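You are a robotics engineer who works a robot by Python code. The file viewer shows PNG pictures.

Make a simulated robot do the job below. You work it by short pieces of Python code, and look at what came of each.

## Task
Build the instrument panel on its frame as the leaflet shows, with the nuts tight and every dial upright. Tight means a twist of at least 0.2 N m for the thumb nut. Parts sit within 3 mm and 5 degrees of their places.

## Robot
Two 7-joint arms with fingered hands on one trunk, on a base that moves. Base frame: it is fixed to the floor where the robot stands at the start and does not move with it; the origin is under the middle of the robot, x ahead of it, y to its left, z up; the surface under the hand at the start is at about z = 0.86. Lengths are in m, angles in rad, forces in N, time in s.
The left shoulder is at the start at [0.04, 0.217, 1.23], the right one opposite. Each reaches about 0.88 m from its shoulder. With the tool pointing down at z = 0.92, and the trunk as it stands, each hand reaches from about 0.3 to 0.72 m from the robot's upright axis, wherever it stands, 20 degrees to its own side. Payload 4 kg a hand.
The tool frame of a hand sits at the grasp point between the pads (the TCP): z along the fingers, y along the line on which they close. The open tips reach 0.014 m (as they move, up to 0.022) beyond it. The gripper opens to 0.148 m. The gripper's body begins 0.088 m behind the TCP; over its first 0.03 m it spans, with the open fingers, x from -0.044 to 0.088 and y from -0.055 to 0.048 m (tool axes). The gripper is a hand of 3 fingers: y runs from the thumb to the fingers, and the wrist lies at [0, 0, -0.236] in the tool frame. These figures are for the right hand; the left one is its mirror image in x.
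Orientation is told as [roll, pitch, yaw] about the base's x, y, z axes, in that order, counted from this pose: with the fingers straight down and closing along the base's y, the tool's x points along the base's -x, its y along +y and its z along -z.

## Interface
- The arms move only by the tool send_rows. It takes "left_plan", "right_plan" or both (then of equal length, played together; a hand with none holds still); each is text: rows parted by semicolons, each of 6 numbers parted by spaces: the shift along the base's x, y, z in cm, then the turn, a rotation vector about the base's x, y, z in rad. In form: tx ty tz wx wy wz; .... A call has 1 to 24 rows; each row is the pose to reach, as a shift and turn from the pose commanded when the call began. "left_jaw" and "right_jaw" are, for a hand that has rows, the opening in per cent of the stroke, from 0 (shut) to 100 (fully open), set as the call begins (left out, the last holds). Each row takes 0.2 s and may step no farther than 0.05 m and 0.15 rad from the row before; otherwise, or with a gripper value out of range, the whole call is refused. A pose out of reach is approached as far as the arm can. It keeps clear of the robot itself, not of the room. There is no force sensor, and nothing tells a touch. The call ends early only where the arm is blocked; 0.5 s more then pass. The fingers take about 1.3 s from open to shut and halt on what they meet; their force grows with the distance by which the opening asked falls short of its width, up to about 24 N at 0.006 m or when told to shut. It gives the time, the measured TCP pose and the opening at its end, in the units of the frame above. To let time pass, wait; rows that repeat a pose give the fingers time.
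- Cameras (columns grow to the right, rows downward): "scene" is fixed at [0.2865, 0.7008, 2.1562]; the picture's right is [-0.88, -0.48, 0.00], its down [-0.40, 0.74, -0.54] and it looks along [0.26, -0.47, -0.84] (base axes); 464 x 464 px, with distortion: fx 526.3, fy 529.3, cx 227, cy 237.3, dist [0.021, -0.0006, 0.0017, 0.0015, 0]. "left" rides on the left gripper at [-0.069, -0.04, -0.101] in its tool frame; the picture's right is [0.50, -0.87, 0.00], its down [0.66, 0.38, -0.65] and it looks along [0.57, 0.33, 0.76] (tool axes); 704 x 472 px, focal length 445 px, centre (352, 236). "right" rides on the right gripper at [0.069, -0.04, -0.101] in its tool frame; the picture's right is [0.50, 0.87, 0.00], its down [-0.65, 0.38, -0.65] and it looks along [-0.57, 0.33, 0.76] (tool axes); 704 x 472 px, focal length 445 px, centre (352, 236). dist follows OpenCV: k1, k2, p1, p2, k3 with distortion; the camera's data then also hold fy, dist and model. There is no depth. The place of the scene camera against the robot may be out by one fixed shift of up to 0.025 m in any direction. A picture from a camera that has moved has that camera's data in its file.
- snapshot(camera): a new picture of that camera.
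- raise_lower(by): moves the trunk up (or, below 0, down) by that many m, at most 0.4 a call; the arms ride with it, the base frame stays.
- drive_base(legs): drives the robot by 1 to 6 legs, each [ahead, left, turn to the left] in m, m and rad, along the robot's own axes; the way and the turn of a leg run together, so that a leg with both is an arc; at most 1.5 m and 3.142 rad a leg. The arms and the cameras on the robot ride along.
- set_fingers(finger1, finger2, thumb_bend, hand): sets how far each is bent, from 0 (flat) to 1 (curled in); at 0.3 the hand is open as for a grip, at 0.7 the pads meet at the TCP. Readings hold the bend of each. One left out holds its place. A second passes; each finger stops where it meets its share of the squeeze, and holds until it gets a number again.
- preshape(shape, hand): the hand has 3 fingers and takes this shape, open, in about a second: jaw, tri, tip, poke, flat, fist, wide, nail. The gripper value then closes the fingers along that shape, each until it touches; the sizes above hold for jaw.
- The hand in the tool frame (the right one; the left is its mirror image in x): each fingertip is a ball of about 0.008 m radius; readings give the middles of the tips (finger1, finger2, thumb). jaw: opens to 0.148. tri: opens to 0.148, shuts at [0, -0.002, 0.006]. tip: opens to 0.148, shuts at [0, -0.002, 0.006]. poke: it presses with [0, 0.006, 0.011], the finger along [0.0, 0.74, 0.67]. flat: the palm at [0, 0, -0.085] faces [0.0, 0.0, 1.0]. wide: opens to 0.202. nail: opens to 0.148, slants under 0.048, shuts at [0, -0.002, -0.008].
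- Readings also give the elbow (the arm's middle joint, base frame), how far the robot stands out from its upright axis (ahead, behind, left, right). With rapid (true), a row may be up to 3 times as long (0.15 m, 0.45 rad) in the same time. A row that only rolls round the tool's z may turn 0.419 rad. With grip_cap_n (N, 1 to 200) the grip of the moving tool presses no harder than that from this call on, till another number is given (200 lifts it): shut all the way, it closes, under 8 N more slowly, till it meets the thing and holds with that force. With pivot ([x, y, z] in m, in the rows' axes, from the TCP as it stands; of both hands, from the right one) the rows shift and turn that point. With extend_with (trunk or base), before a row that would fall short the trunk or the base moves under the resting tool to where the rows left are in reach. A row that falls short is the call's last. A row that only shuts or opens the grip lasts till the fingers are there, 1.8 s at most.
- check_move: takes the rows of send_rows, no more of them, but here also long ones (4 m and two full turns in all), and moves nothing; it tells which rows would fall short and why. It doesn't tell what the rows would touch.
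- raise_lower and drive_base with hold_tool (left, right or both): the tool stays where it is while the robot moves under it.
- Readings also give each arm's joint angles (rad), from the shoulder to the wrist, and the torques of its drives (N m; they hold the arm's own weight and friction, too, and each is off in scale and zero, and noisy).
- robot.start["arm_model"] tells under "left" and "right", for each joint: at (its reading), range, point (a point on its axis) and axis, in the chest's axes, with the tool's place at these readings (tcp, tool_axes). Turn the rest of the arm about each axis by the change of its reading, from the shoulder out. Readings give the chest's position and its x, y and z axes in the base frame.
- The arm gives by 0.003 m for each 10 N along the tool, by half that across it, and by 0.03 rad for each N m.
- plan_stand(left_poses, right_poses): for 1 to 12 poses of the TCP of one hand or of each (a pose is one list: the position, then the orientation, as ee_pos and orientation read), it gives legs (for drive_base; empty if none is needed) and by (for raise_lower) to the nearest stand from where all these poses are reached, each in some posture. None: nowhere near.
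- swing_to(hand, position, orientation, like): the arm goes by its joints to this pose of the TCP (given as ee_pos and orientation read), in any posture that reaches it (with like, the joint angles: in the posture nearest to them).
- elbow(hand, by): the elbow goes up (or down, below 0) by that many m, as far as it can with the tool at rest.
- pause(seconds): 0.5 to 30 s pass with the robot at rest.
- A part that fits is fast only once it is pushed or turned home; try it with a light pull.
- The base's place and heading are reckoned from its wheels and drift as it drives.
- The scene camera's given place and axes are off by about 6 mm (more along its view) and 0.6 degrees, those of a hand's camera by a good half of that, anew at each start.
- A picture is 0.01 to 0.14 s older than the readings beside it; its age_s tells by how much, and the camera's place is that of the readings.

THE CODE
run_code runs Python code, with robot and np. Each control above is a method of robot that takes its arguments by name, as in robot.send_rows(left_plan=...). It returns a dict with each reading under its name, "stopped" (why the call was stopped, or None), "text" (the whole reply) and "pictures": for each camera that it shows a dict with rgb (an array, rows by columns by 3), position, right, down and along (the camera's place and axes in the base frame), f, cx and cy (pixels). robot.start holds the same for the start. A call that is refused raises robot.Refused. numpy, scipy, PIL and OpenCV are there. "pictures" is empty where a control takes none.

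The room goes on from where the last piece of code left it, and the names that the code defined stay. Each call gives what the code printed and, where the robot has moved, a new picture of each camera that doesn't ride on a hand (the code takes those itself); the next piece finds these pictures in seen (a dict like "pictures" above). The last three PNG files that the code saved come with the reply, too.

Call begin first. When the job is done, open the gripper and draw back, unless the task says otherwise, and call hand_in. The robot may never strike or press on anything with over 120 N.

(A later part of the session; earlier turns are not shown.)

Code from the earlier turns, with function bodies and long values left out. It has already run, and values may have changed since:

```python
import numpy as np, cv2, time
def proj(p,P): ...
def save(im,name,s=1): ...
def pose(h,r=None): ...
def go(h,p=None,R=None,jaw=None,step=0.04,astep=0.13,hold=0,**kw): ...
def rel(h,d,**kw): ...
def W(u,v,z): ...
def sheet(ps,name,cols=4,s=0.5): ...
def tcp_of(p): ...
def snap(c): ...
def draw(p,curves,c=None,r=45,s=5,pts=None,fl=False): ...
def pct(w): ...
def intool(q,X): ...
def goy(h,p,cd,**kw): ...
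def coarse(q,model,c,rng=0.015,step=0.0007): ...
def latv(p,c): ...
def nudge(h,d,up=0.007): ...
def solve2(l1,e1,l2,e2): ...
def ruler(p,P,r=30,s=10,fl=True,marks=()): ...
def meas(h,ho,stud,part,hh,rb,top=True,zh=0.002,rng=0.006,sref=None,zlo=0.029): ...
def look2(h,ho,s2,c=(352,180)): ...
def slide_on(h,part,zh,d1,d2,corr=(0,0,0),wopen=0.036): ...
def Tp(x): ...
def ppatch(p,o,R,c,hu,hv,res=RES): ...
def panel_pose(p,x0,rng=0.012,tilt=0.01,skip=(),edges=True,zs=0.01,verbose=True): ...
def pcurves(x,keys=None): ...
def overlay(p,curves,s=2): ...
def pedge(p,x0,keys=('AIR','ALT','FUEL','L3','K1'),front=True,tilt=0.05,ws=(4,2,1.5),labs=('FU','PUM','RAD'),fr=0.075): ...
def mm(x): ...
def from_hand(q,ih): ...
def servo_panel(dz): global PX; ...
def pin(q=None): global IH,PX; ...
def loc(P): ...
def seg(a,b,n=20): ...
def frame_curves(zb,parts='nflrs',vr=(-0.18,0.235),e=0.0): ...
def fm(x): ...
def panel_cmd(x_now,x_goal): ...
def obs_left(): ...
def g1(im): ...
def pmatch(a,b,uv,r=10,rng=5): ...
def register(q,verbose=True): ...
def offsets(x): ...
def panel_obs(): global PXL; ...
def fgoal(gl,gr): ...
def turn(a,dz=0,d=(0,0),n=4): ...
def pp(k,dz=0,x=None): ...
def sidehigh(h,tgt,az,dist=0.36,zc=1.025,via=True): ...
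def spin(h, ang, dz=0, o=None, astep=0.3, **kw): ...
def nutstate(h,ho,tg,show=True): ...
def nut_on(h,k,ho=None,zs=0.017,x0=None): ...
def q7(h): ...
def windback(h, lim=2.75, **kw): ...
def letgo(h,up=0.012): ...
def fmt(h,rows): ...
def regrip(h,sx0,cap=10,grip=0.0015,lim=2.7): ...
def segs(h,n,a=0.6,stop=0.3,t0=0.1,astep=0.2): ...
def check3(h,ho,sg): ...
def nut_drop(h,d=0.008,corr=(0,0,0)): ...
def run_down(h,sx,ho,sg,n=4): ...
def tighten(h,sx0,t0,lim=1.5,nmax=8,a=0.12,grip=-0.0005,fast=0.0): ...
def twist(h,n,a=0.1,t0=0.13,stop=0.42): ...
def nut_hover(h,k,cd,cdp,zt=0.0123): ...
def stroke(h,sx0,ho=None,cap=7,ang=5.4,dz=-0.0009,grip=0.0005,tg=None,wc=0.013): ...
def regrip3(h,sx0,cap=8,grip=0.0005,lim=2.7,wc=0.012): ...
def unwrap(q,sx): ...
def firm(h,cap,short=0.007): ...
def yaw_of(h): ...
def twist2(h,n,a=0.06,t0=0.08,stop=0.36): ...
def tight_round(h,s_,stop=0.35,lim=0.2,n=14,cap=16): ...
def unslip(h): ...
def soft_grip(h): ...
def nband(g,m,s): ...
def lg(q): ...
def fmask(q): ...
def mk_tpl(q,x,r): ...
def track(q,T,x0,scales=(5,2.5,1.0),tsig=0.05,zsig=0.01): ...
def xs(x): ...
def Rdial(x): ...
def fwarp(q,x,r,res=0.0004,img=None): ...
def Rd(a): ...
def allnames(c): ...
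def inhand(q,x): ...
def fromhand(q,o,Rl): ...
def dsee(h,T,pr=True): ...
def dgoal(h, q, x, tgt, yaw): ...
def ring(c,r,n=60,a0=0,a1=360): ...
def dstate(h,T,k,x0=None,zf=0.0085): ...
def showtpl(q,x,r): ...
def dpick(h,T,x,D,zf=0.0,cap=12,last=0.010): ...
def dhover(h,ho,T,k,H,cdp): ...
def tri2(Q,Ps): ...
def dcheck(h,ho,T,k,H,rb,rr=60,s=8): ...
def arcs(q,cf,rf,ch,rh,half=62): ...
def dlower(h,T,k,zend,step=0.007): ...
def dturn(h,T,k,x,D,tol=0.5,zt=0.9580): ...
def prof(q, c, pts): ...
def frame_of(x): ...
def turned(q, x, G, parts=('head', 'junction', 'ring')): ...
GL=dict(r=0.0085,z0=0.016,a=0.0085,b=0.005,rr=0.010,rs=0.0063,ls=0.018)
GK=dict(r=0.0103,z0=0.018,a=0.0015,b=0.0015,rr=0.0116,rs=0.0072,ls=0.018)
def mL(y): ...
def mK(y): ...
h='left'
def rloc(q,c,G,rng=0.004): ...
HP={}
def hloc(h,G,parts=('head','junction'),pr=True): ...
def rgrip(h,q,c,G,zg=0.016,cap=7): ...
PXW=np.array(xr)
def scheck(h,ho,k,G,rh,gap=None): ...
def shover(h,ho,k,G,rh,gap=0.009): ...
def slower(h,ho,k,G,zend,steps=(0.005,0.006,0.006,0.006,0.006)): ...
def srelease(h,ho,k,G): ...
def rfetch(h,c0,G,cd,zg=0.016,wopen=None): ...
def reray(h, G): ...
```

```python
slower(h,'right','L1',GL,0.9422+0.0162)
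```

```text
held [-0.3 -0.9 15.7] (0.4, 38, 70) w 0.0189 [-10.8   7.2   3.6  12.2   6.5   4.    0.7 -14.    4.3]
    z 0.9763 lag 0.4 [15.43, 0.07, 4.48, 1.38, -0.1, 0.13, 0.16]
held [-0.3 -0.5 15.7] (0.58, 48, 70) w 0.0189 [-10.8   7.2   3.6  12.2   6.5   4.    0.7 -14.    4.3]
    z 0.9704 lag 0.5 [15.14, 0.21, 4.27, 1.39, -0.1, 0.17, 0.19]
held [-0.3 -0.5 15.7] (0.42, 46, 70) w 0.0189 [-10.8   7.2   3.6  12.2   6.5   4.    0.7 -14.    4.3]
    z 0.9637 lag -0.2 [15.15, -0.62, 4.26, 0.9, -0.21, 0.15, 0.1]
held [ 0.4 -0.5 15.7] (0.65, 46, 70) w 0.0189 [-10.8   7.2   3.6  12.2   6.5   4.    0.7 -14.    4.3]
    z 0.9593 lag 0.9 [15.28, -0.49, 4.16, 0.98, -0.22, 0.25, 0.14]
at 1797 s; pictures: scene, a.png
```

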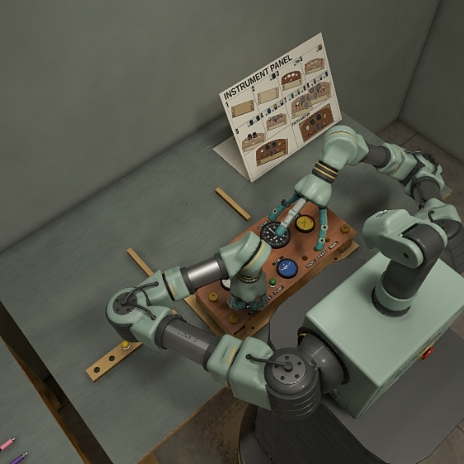

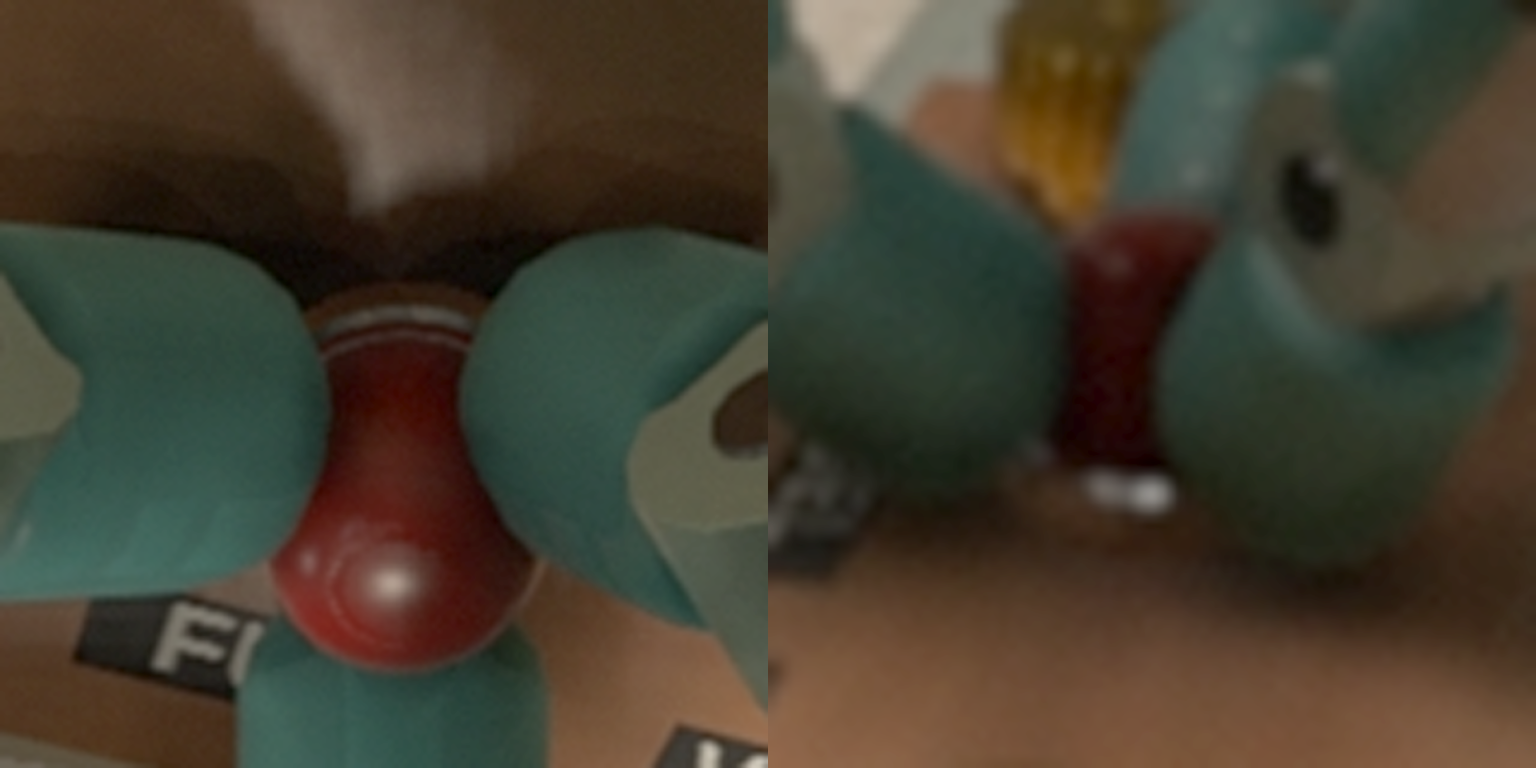

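```python
srelease(h,'right','L1',GL)
import shutil; shutil.copy('a.png','b.png')
rfetch('left',W(0.5597,0.653,0.882),GL,30)
```

```text
part [0.4284 0.3564 0.9422] rel [ 0.9 -1.7 45.8] (0.48, 61, 70) 0.196
off [-0.1  0.1  0. ]
part [0.5589 0.6517 0.882 ] rel [ 0.7 -0.2 52.5] (0.32, 69, 70) 0.204
part [0.559  0.6524 0.882 ] rel [-0.1 -0.3 36.6] (0.38, 68, 70) 0.205
part [0.5596 0.6527 0.882 ] rel [-0.7 -0.8 14.3] (0.31, 58, 70) 0.188
held [ 0.1 -1.4 14.3] (0.29, 61, 70) w 0.0223 [-15.9   9.2   6.   15.8   9.6   5.9  -1.2 -18.4   6.4]
held [-0.1 -1.7 14.3] (0.6, 51, 70) w 0.0191 [-12.2   6.9   4.8  12.6   6.8   5.6   0.5 -16.3   4.7]
held [-0.6 -1.2 14.3] (0.63, 48, 70) w 0.0185 [-13.1   6.4   4.5  11.6   7.    5.    0.5 -16.3   4.7]
held [-0.1 -1.7 14.3] (0.39, 49, 70) w 0.019 [-13.1   6.4   4.5  11.6   7.    5.    0.5 -16.3   4.7]
held [ 0.1 -1.1 14.3] (0.3, 42, 70) w 0.019 [-12.2   7.6   4.9  11.6   7.    5.    0.5 -16.3   4.7]
at 1817 s; pictures: scene, b.png, a.png
```

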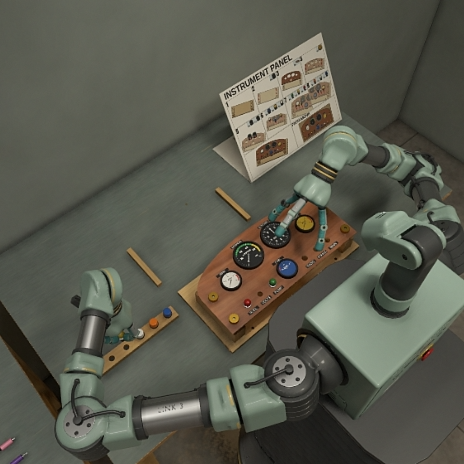

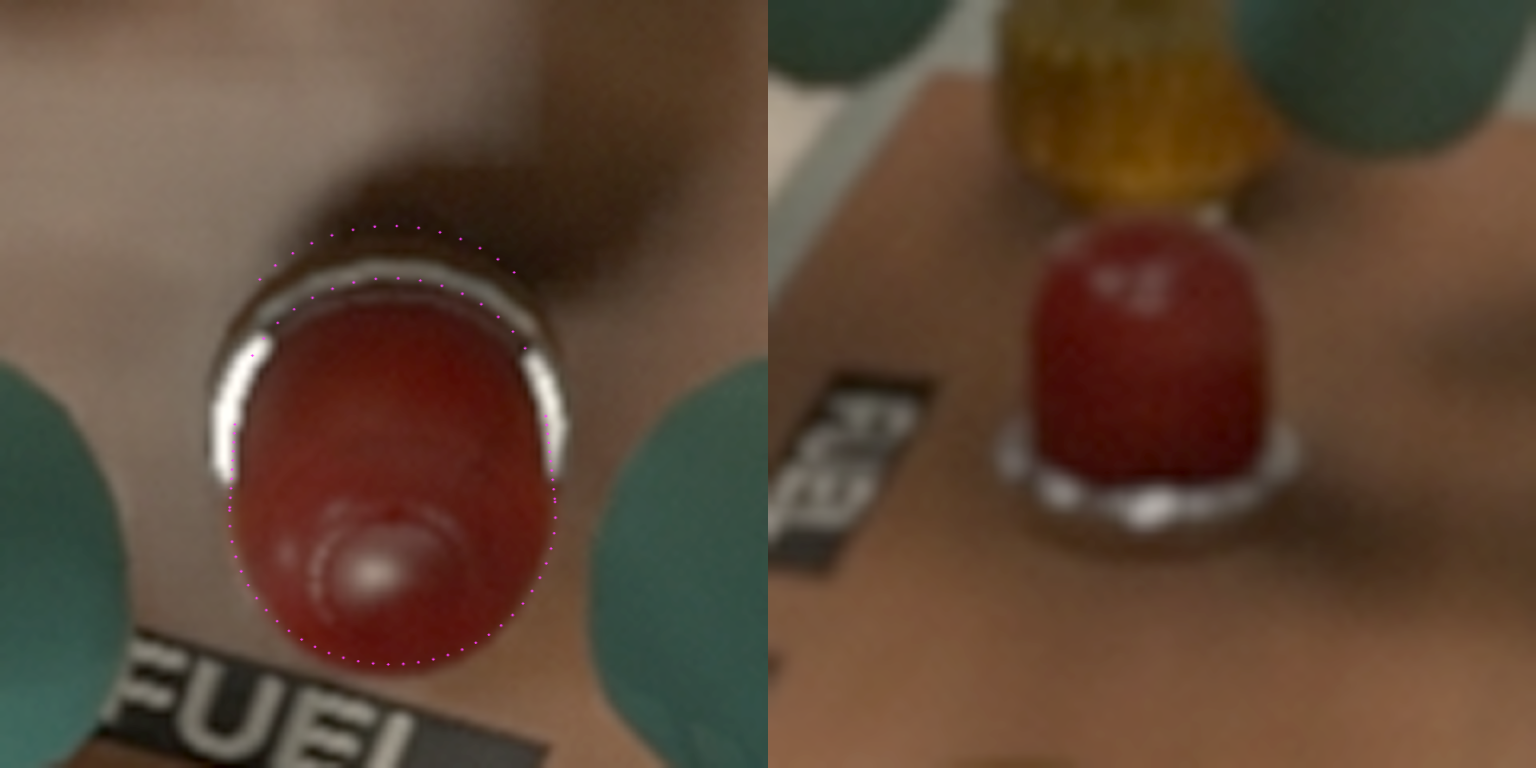

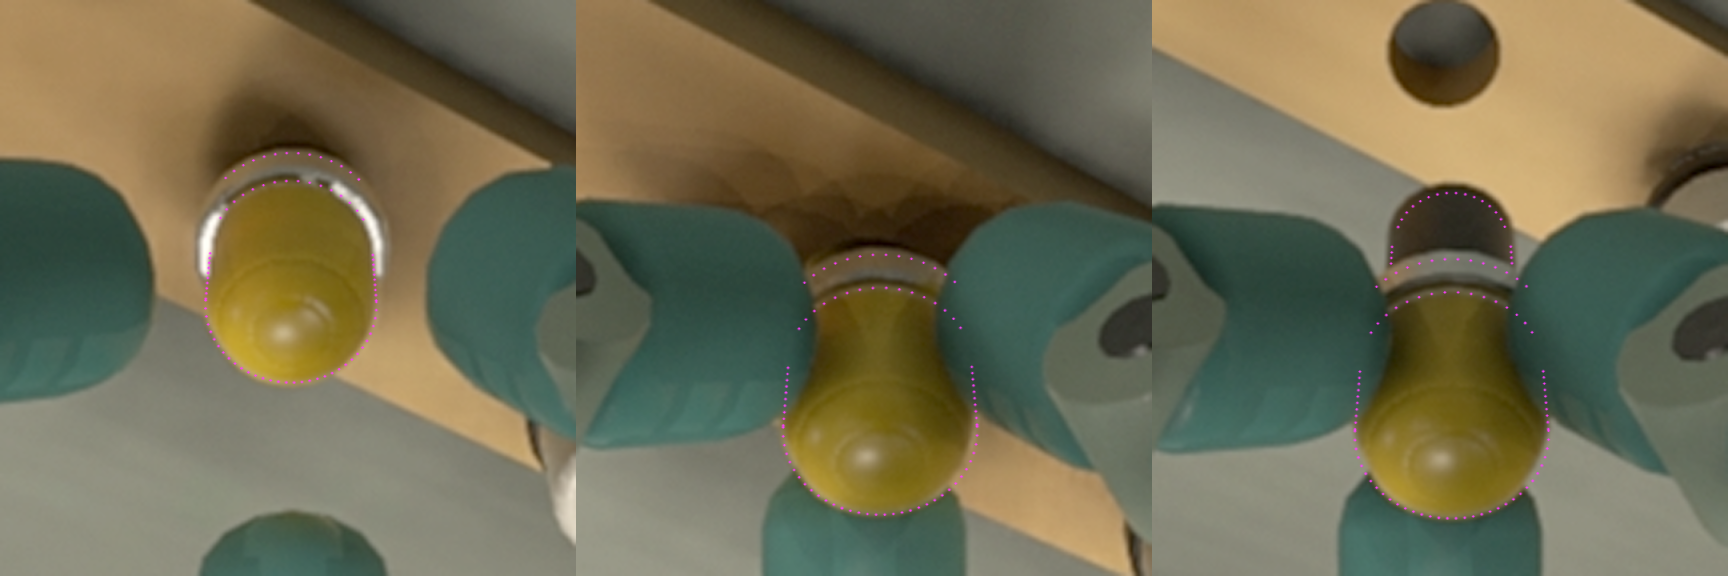

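```python
reray(h,GL)
rel(h,[0,0,0.07],step=0.02)
sidehigh('right',pp('L2',0.0),-68,dist=0.30,zc=1.08)
goy(h,pp('L2',0.080),1,step=0.03)
q,c,d=shover(h,'right','L2',GL,0.00713)
```

```text
in hand [ 0.5 -0.9 15. ]
observer tips [[0.436, 0.106, 1.039], [0.471, 0.206, 1.132], [0.568, 0.159, 1.04]]
held [ 0.7 -0.9 15. ] (0.25, 41, 70) w 0.0194 [-12.1   6.3   5.2  12.4   8.    5.    0.5 -16.3   4.7]
  arc [0.11 0.16] (0.18, 40, 40)
  arc [-0.21  0.07] (0.12, 40, 40)
  foot-hole lateral 0.17 along [-0.04  1.   -0.  ] radial 1.11
foot-hole [1.1 0.2 9.1] side px/mm 21.69 right= [0.93 0.38 0.01]
at 1831 s; pictures: scene, a.png
```

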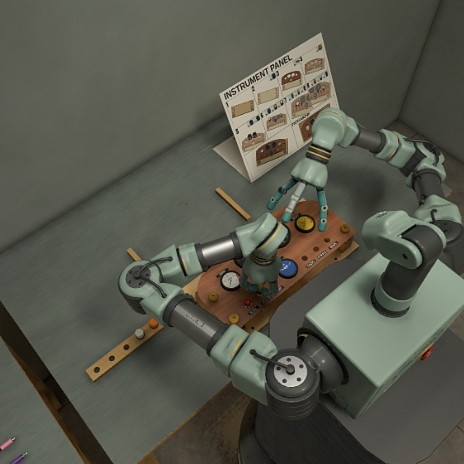

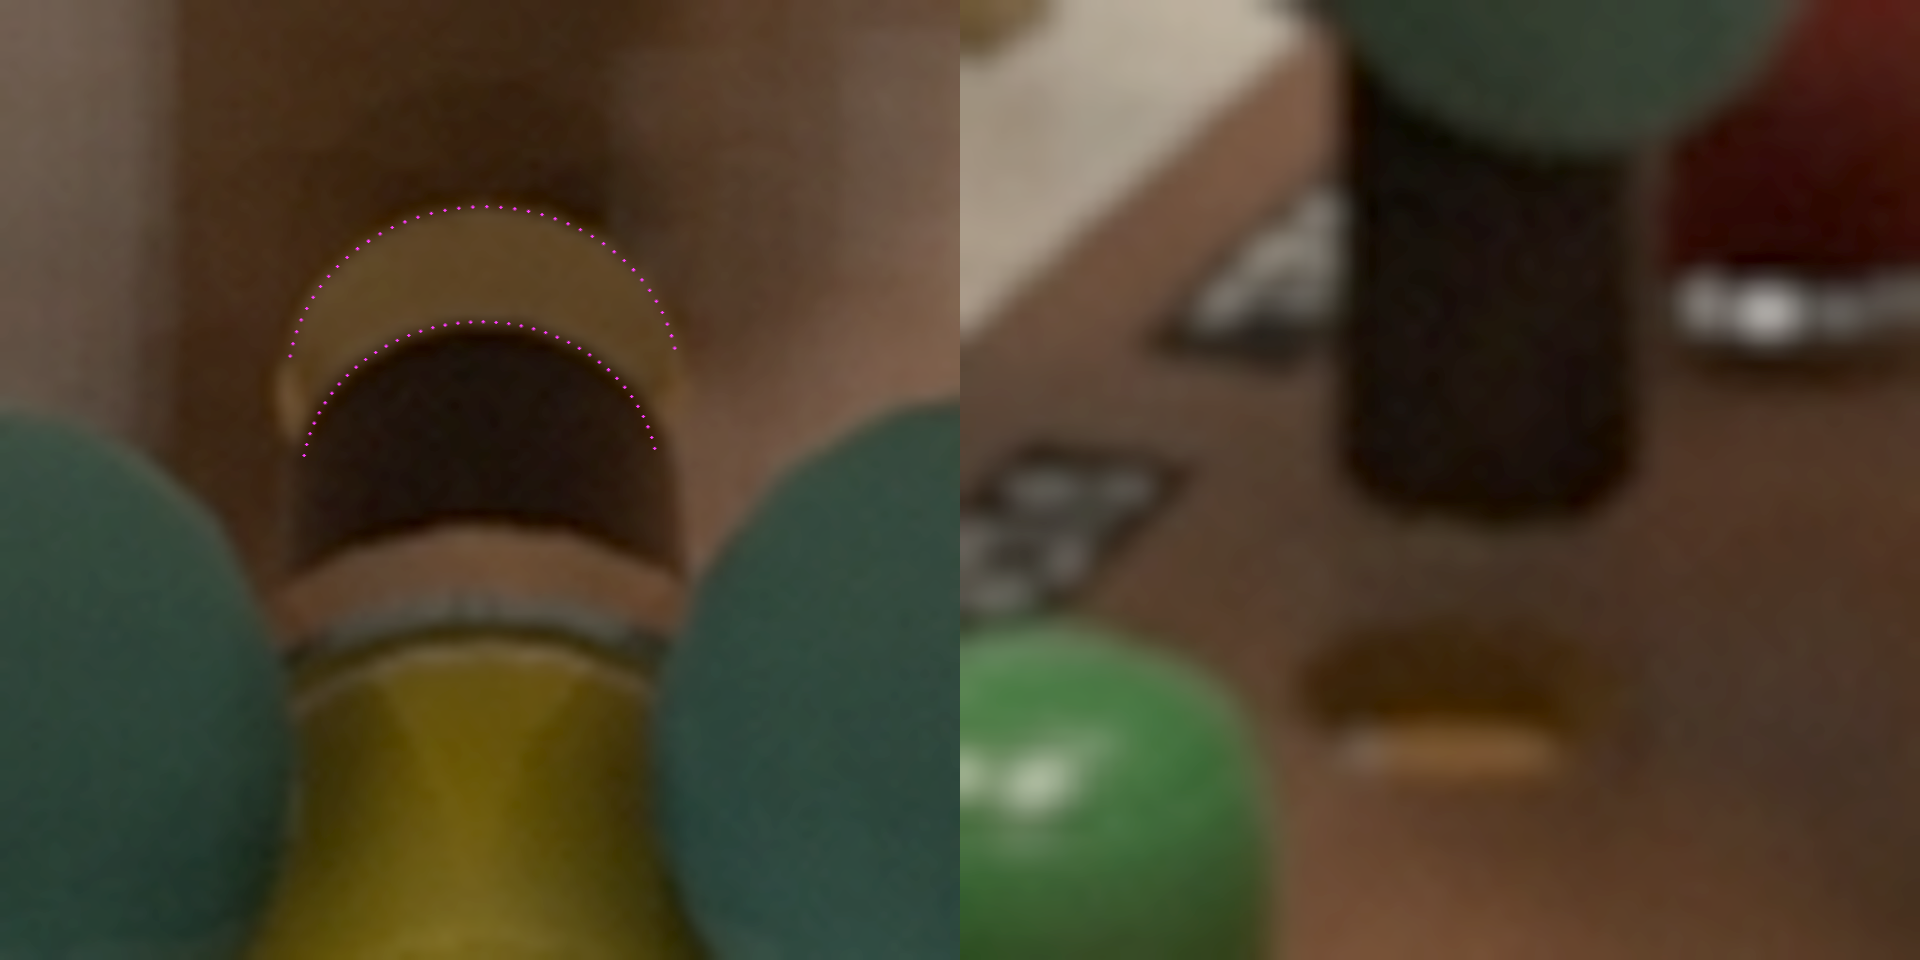

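```python
nudge(h,W(-0.0013,-0.0002,-0.0068)); q,c,d=scheck(h,'right','L2',GL,0.00713)
```

```text
arc [0.14 0.11] (0.29, 40, 40)
  arc [-0.12 -0.12] (0.13, 40, 40)
  foot-hole lateral 0.30 along [-0.03  1.   -0.  ] radial -0.60
foot-hole [-0.6  0.3  2.8] side px/mm 21.48 right= [0.93 0.38 0.01]
at 1832 s; pictures: scene, a.png
```

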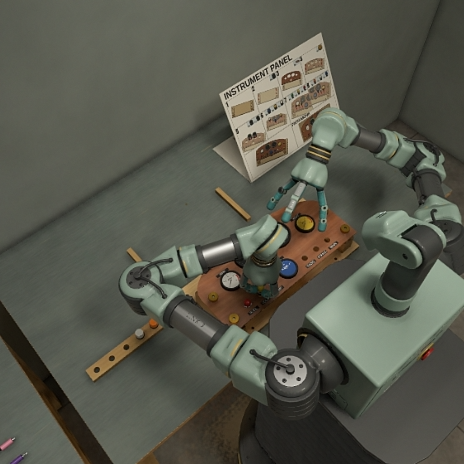

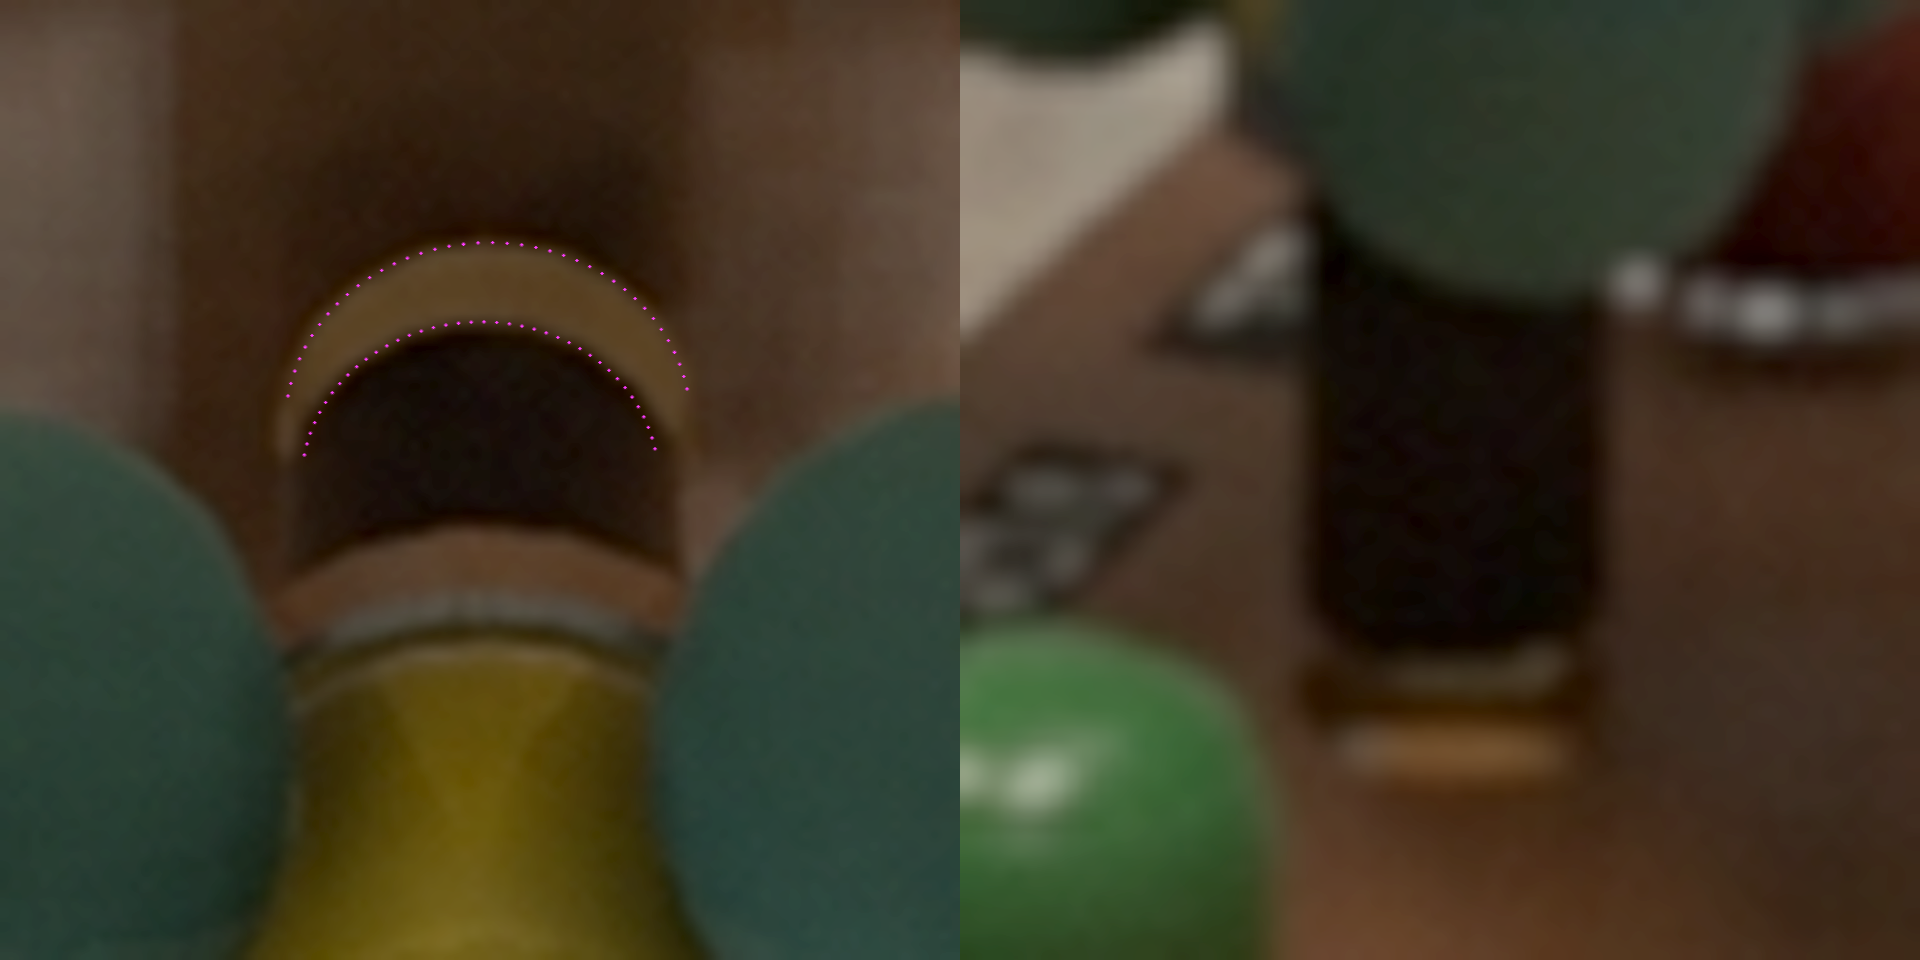

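```python
slower(h,'right','L2',GL,0.9422+0.0156)
```

```text
held [ 0.9 -0.9 15. ] (0.31, 48, 70) w 0.0192 [-11.7   6.8   4.2  13.8   7.3   5.1   0.5 -16.3   4.7]
    z 0.9755 lag 0.5 [15.74, -1.43, 4.68, 0.73, -0.16, 0.02, 0.1]
held [ 0.9 -1.  15. ] (0.29, 44, 70) w 0.0177 [-11.4   6.7   4.   10.9   6.    4.3   0.4 -12.6   4.2]
    z 0.9693 lag 0.3 [15.6, -0.54, 5.02, 1.26, -0.16, 0.01, 0.15]
held [ 1.  -0.9 15. ] (0.25, 45, 70) w 0.0174 [-10.    6.4   3.7   9.5   6.5   4.7   0.4 -12.6   4.2]
    z 0.9635 lag 0.5 [15.78, -0.48, 4.92, 1.49, -0.22, -0.02, 0.18]
held [ 1.  -0.9 15. ] (0.25, 47, 70) w 0.0174 [ -9.6   5.4   4.4   9.5   6.5   4.7   0.4 -12.6   4.2]
    z 0.9577 lag -0.1 [15.75, -0.38, 4.64, 1.63, -0.19, 0.03, 0.19]
at 1836 s; pictures: scene, a.png
```

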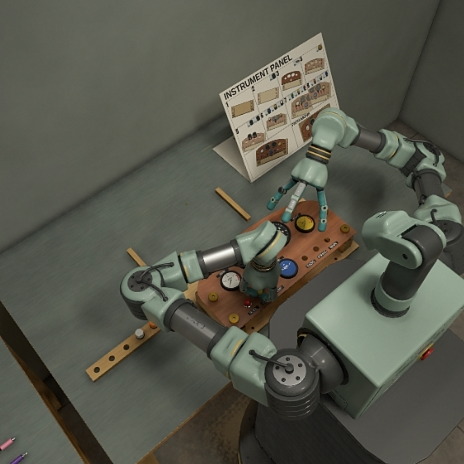

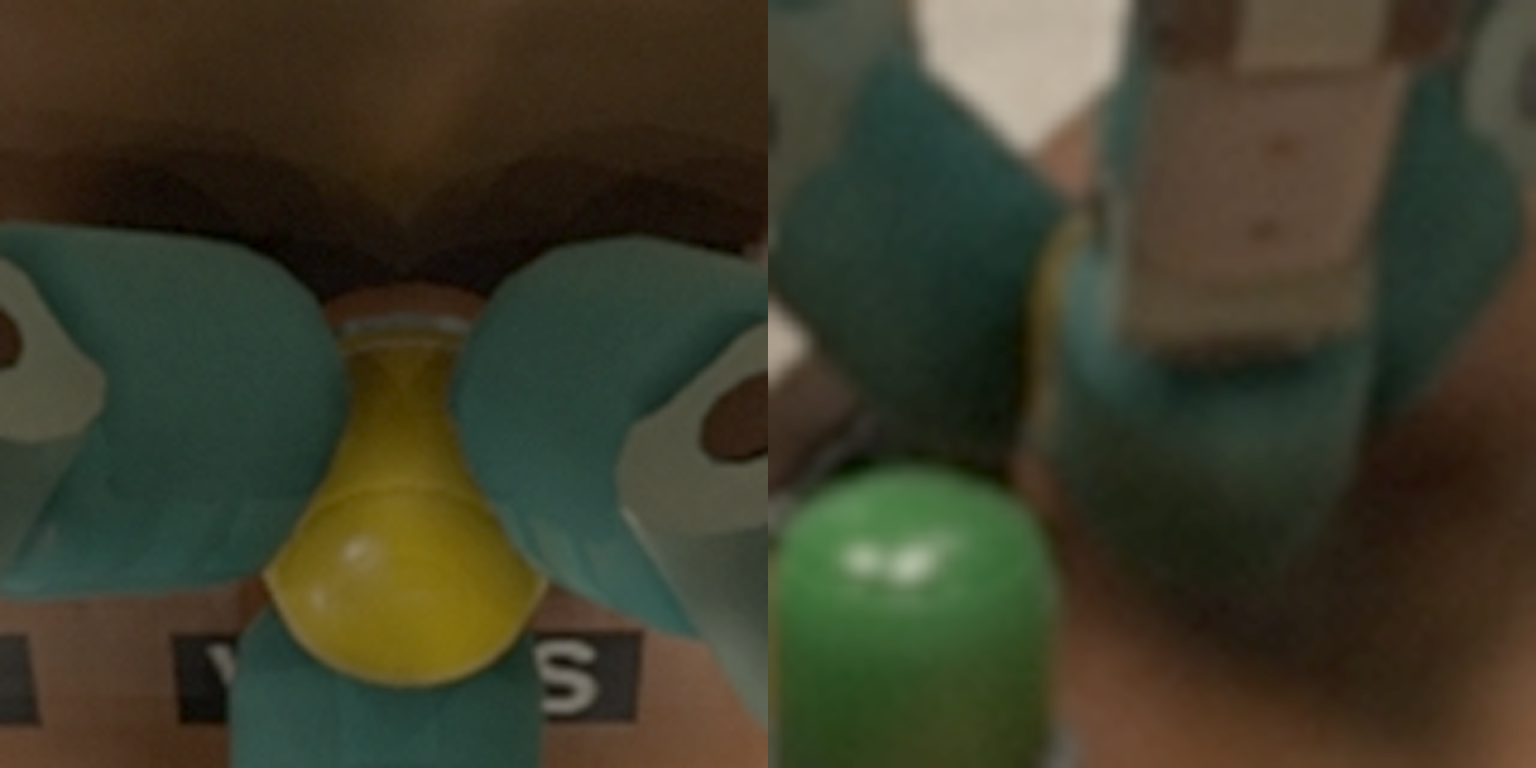

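```python
srelease(h,'right','L2',GL); shutil.copy('a.png','b.png')
rfetch('left',W(0.5630,0.5175,0.882),GK,-30)
```

```text
part [0.4281 0.3117 0.9422] rel [ 0.7 -1.5 46.1] (0.38, 48, 70) 0.22
off [-1.3 -0.7  0. ]
part [0.5618 0.5176 0.882 ] rel [ 0.3 -0.8 52.8] (0.13, 62, 70) 0.221
part [0.5632 0.5185 0.882 ] rel [-0.5 -0.7 35.4] (0.25, 65, 70) 0.224
part [0.5623 0.5177 0.882 ] rel [-0.   0.8 15.9] (0.28, 60, 70) 0.196
held [ 0.5  0.3 15.9] (0.26, 63, 70) w 0.0265 [-18.1  10.3   5.9  18.1  10.1   5.8  -0.2 -21.7   6. ]
held [ 0.  -1.1 15.9] (0.28, 63, 70) w 0.0224 [-14.9   7.8   4.5  12.3   8.1   4.9   0.  -17.7   5.7]
held [ 0.  -1.  15.9] (0.25, 61, 70) w 0.0221 [-13.8   7.8   4.9  12.4   6.7   4.6   0.  -17.3   5.3]
held [ 0.  -1.  15.9] (0.21, 58, 70) w 0.0221 [-13.8   7.8   4.9  12.4   6.7   4.6   0.  -17.3   5.3]
held [-0.2 -1.3 15.9] (0.25, 59, 70) w 0.0221 [-13.8   7.8   4.9  12.4   6.7   4.6  -0.2 -17.6   4.2]
at 1855 s; pictures: scene, b.png, a.png
```

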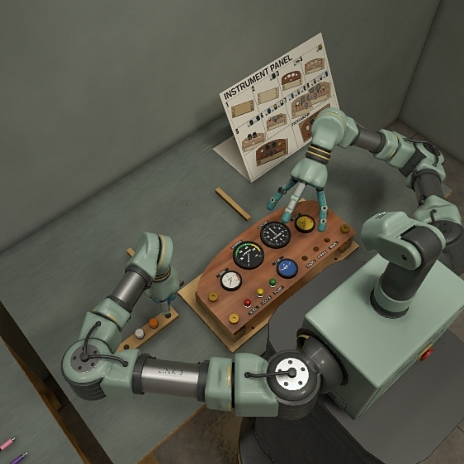

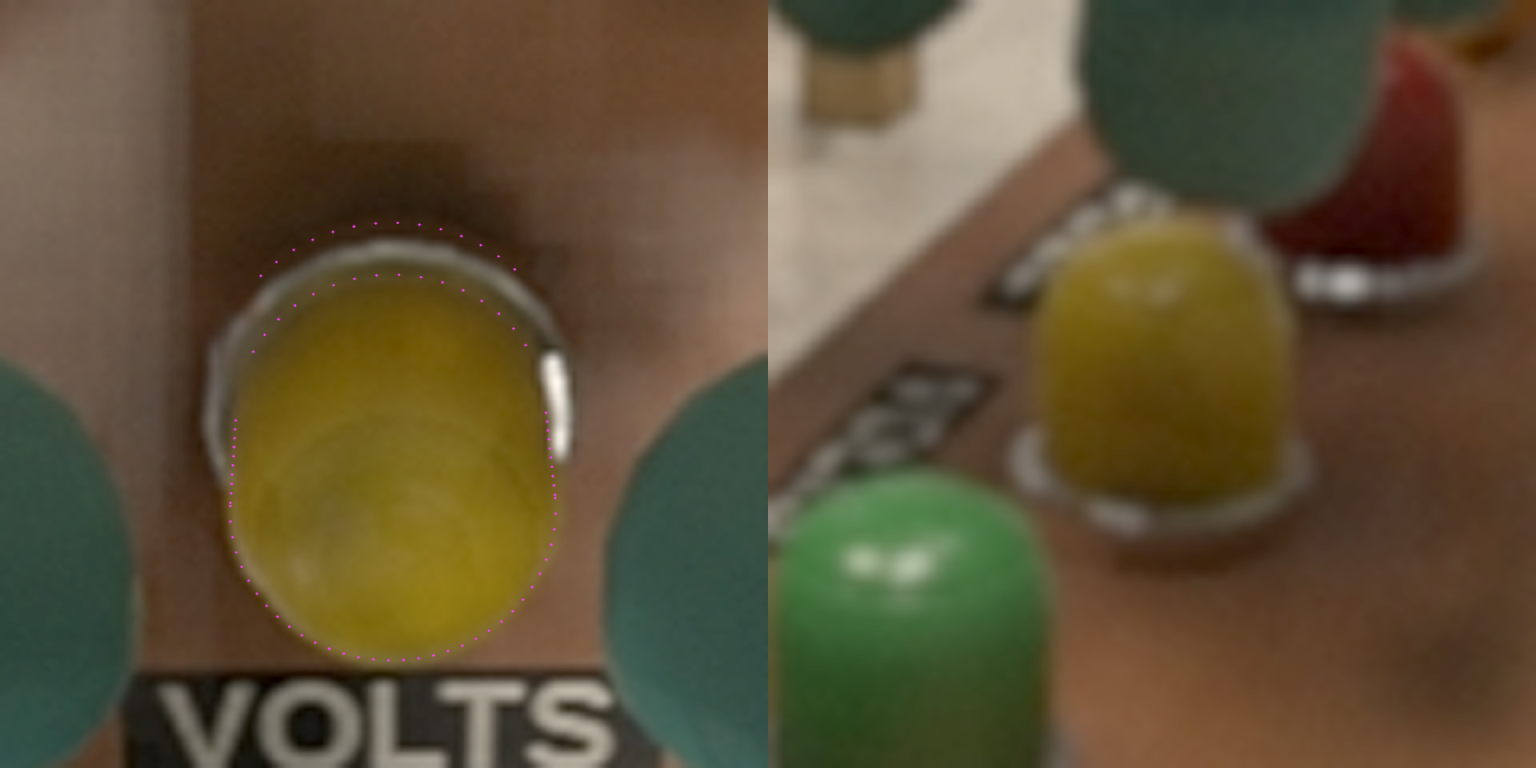

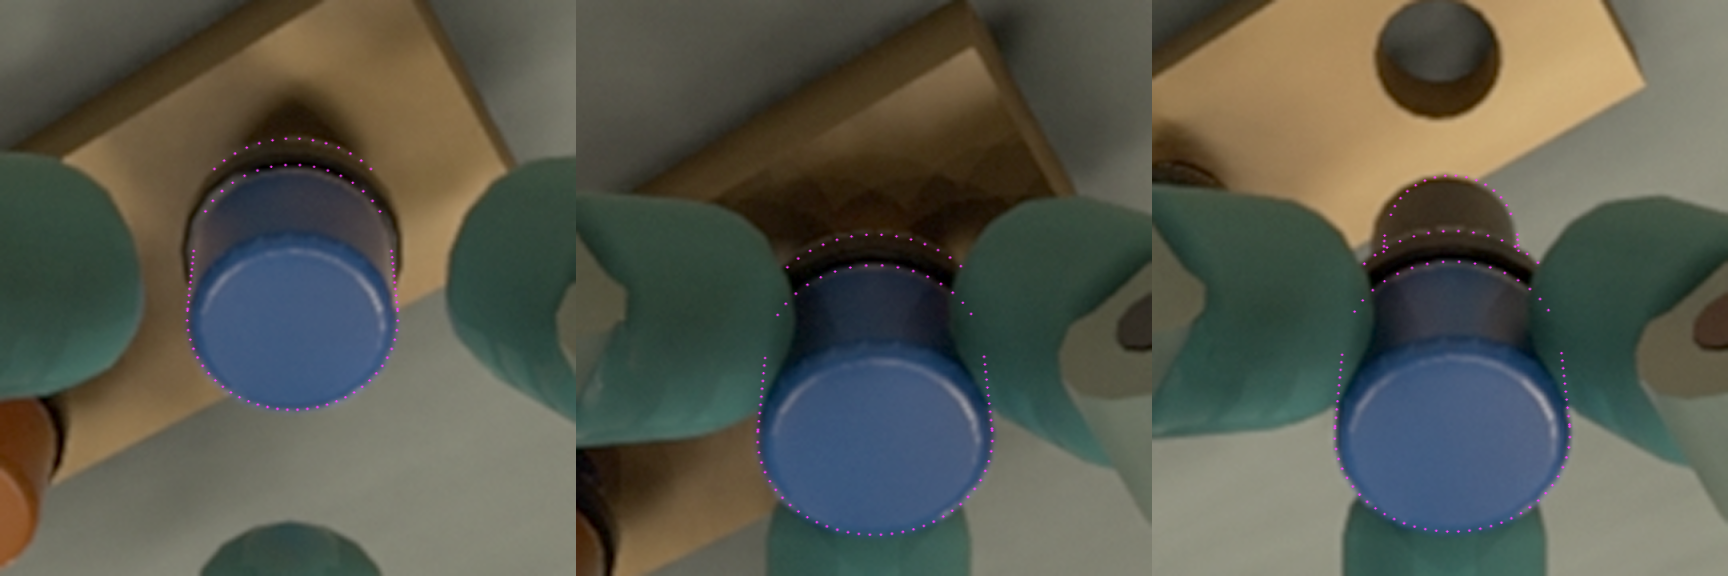

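```python
reray(h,GK)
rel(h,[0,0,0.09],step=0.02)
rel('right',[0,0,0.02],step=0.02)
sidehigh('right',pp('K1',0.0),-88,dist=0.32,zc=1.07)
goy(h,pp('K1',0.095),-30,step=0.03)
GK['rs']=0.0074
q,c=hloc(h,GK); xr=panel_pose(q,PXW,rng=0.005,tilt=0.002)
q,c,d=shover(h,'right','K1',GK,0.00805)
```

```text
in hand [ 0.5 -0.9 17.2]
observer tips [[0.369, -0.068, 1.029], [0.437, 0.014, 1.122], [0.511, -0.063, 1.03]]
held [-0.3 -0.7 17.2] (0.56, 50, 70) w 0.0218 [-13.8   7.8   4.9  12.4   7.1   3.6  -0.2 -17.6   4.2]
labels ['FU', 'STR'] rms 0.0 pose [ 0.4607  0.2086  0.9435  0.0218 -0.0004  0.0004]
held [-0.3 -0.7 17.2] (0.5, 51, 70) w 0.0218 [-13.8   7.8   4.9  12.4   7.1   3.6  -0.2 -17.6   4.2]
  arc [0.28 0.13] (0.13, 40, 40)
  arc [0.18 0.5 ] (0.12, 39, 40)
  foot-hole lateral 1.95 along [ 0.5   0.87 -0.  ] radial -0.94
foot-hole [0.2 2.2 8.2] side px/mm 20.68 right= [1.   0.04 0.01]
at 1870 s; pictures: scene, a.png
```

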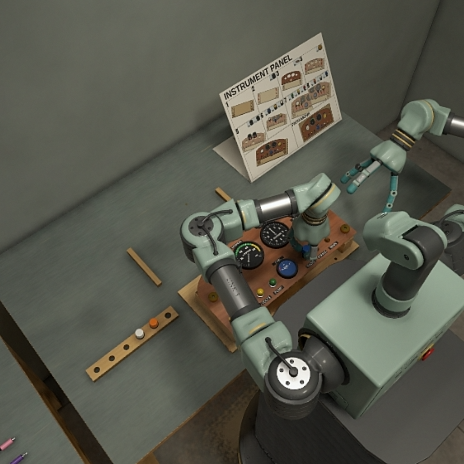

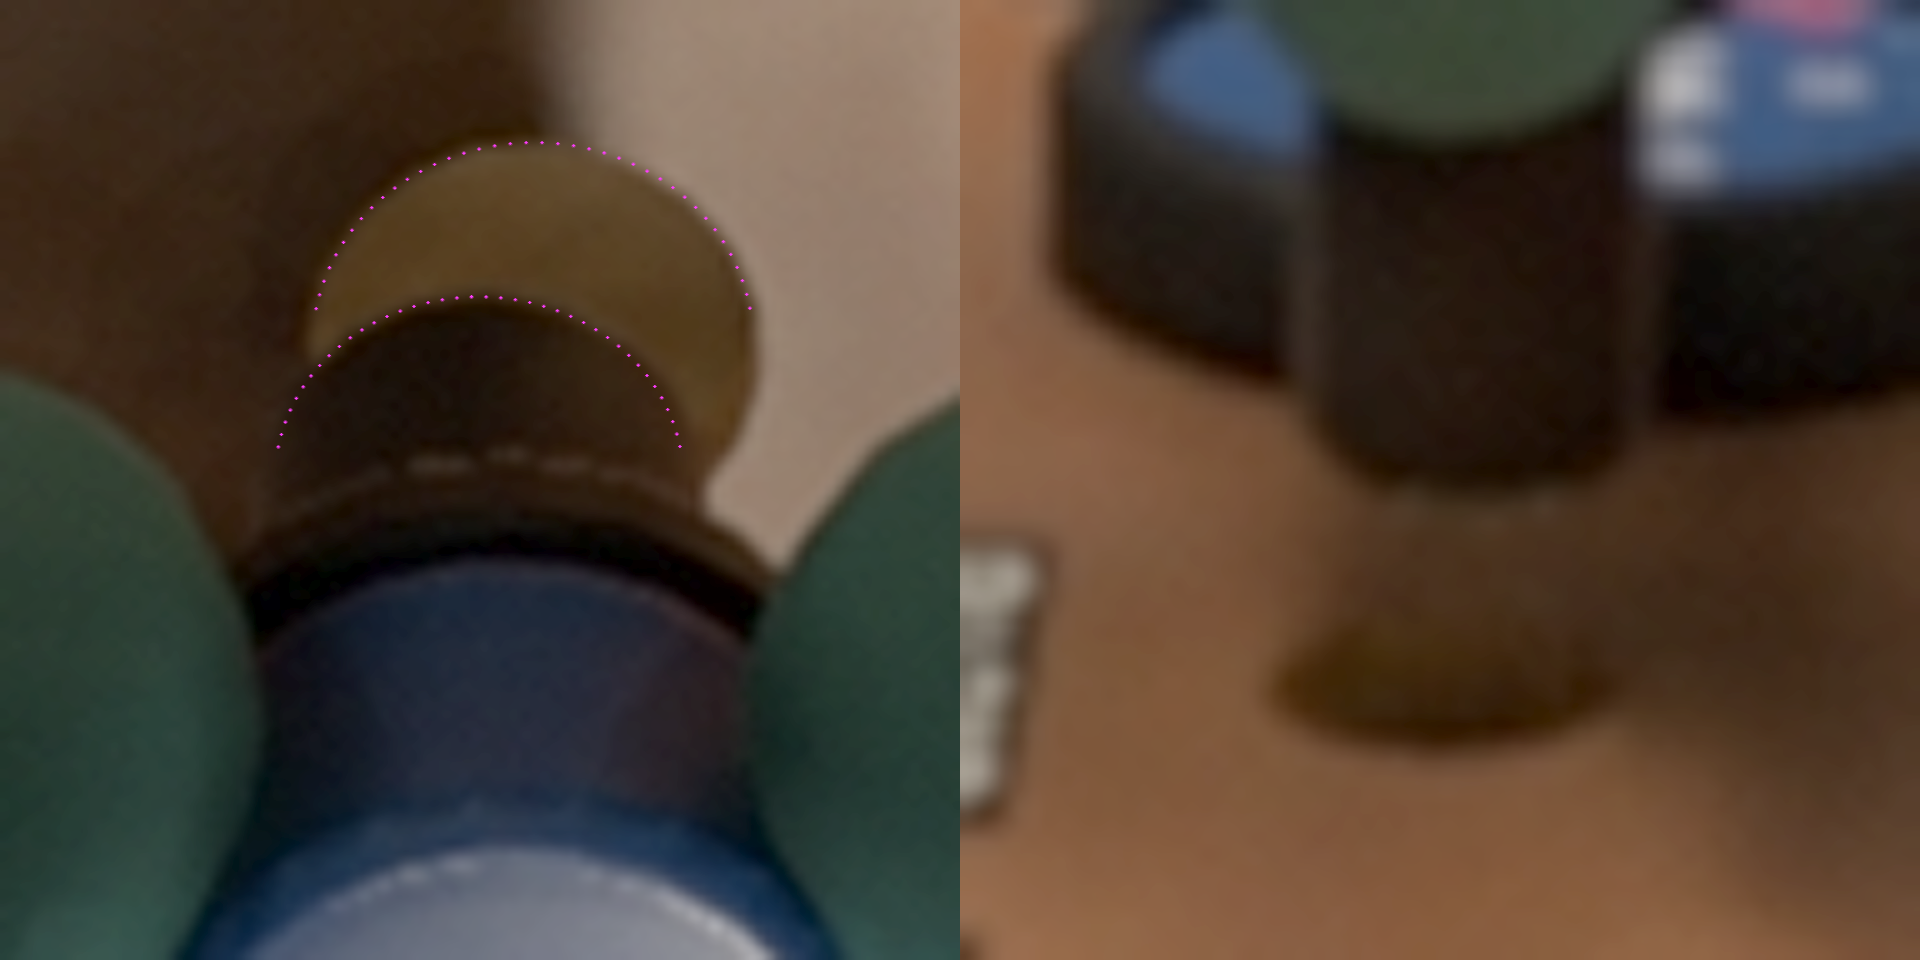

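```python
HP[h]=HP[h]+np.array([0,0,0.0]); nudge(h,W(-0.00145,-0.0014,-0.009)); q,c,d=scheck(h,'right','K1',GK,0.00805)
ql=snap('right'); save(draw(ql,[P for _,P in turned(ql,c,GK,('head','junction','ring','stem'))]+[ring(pp('K1',0),0.00805)],proj(ql,c),45,10,fl=True),'b')
```

```text
arc [ 0.2 -0.1] (0.25, 38, 40)
  arc [0.1  0.45] (0.13, 40, 40)
  foot-hole lateral 0.13 along [ 0.5   0.87 -0.  ] radial -1.78
foot-hole [-1.5  1.   0.5] side px/mm 20.61 right= [1.   0.04 0.01]
at 1871 s; pictures: scene, a.png, b.png
```

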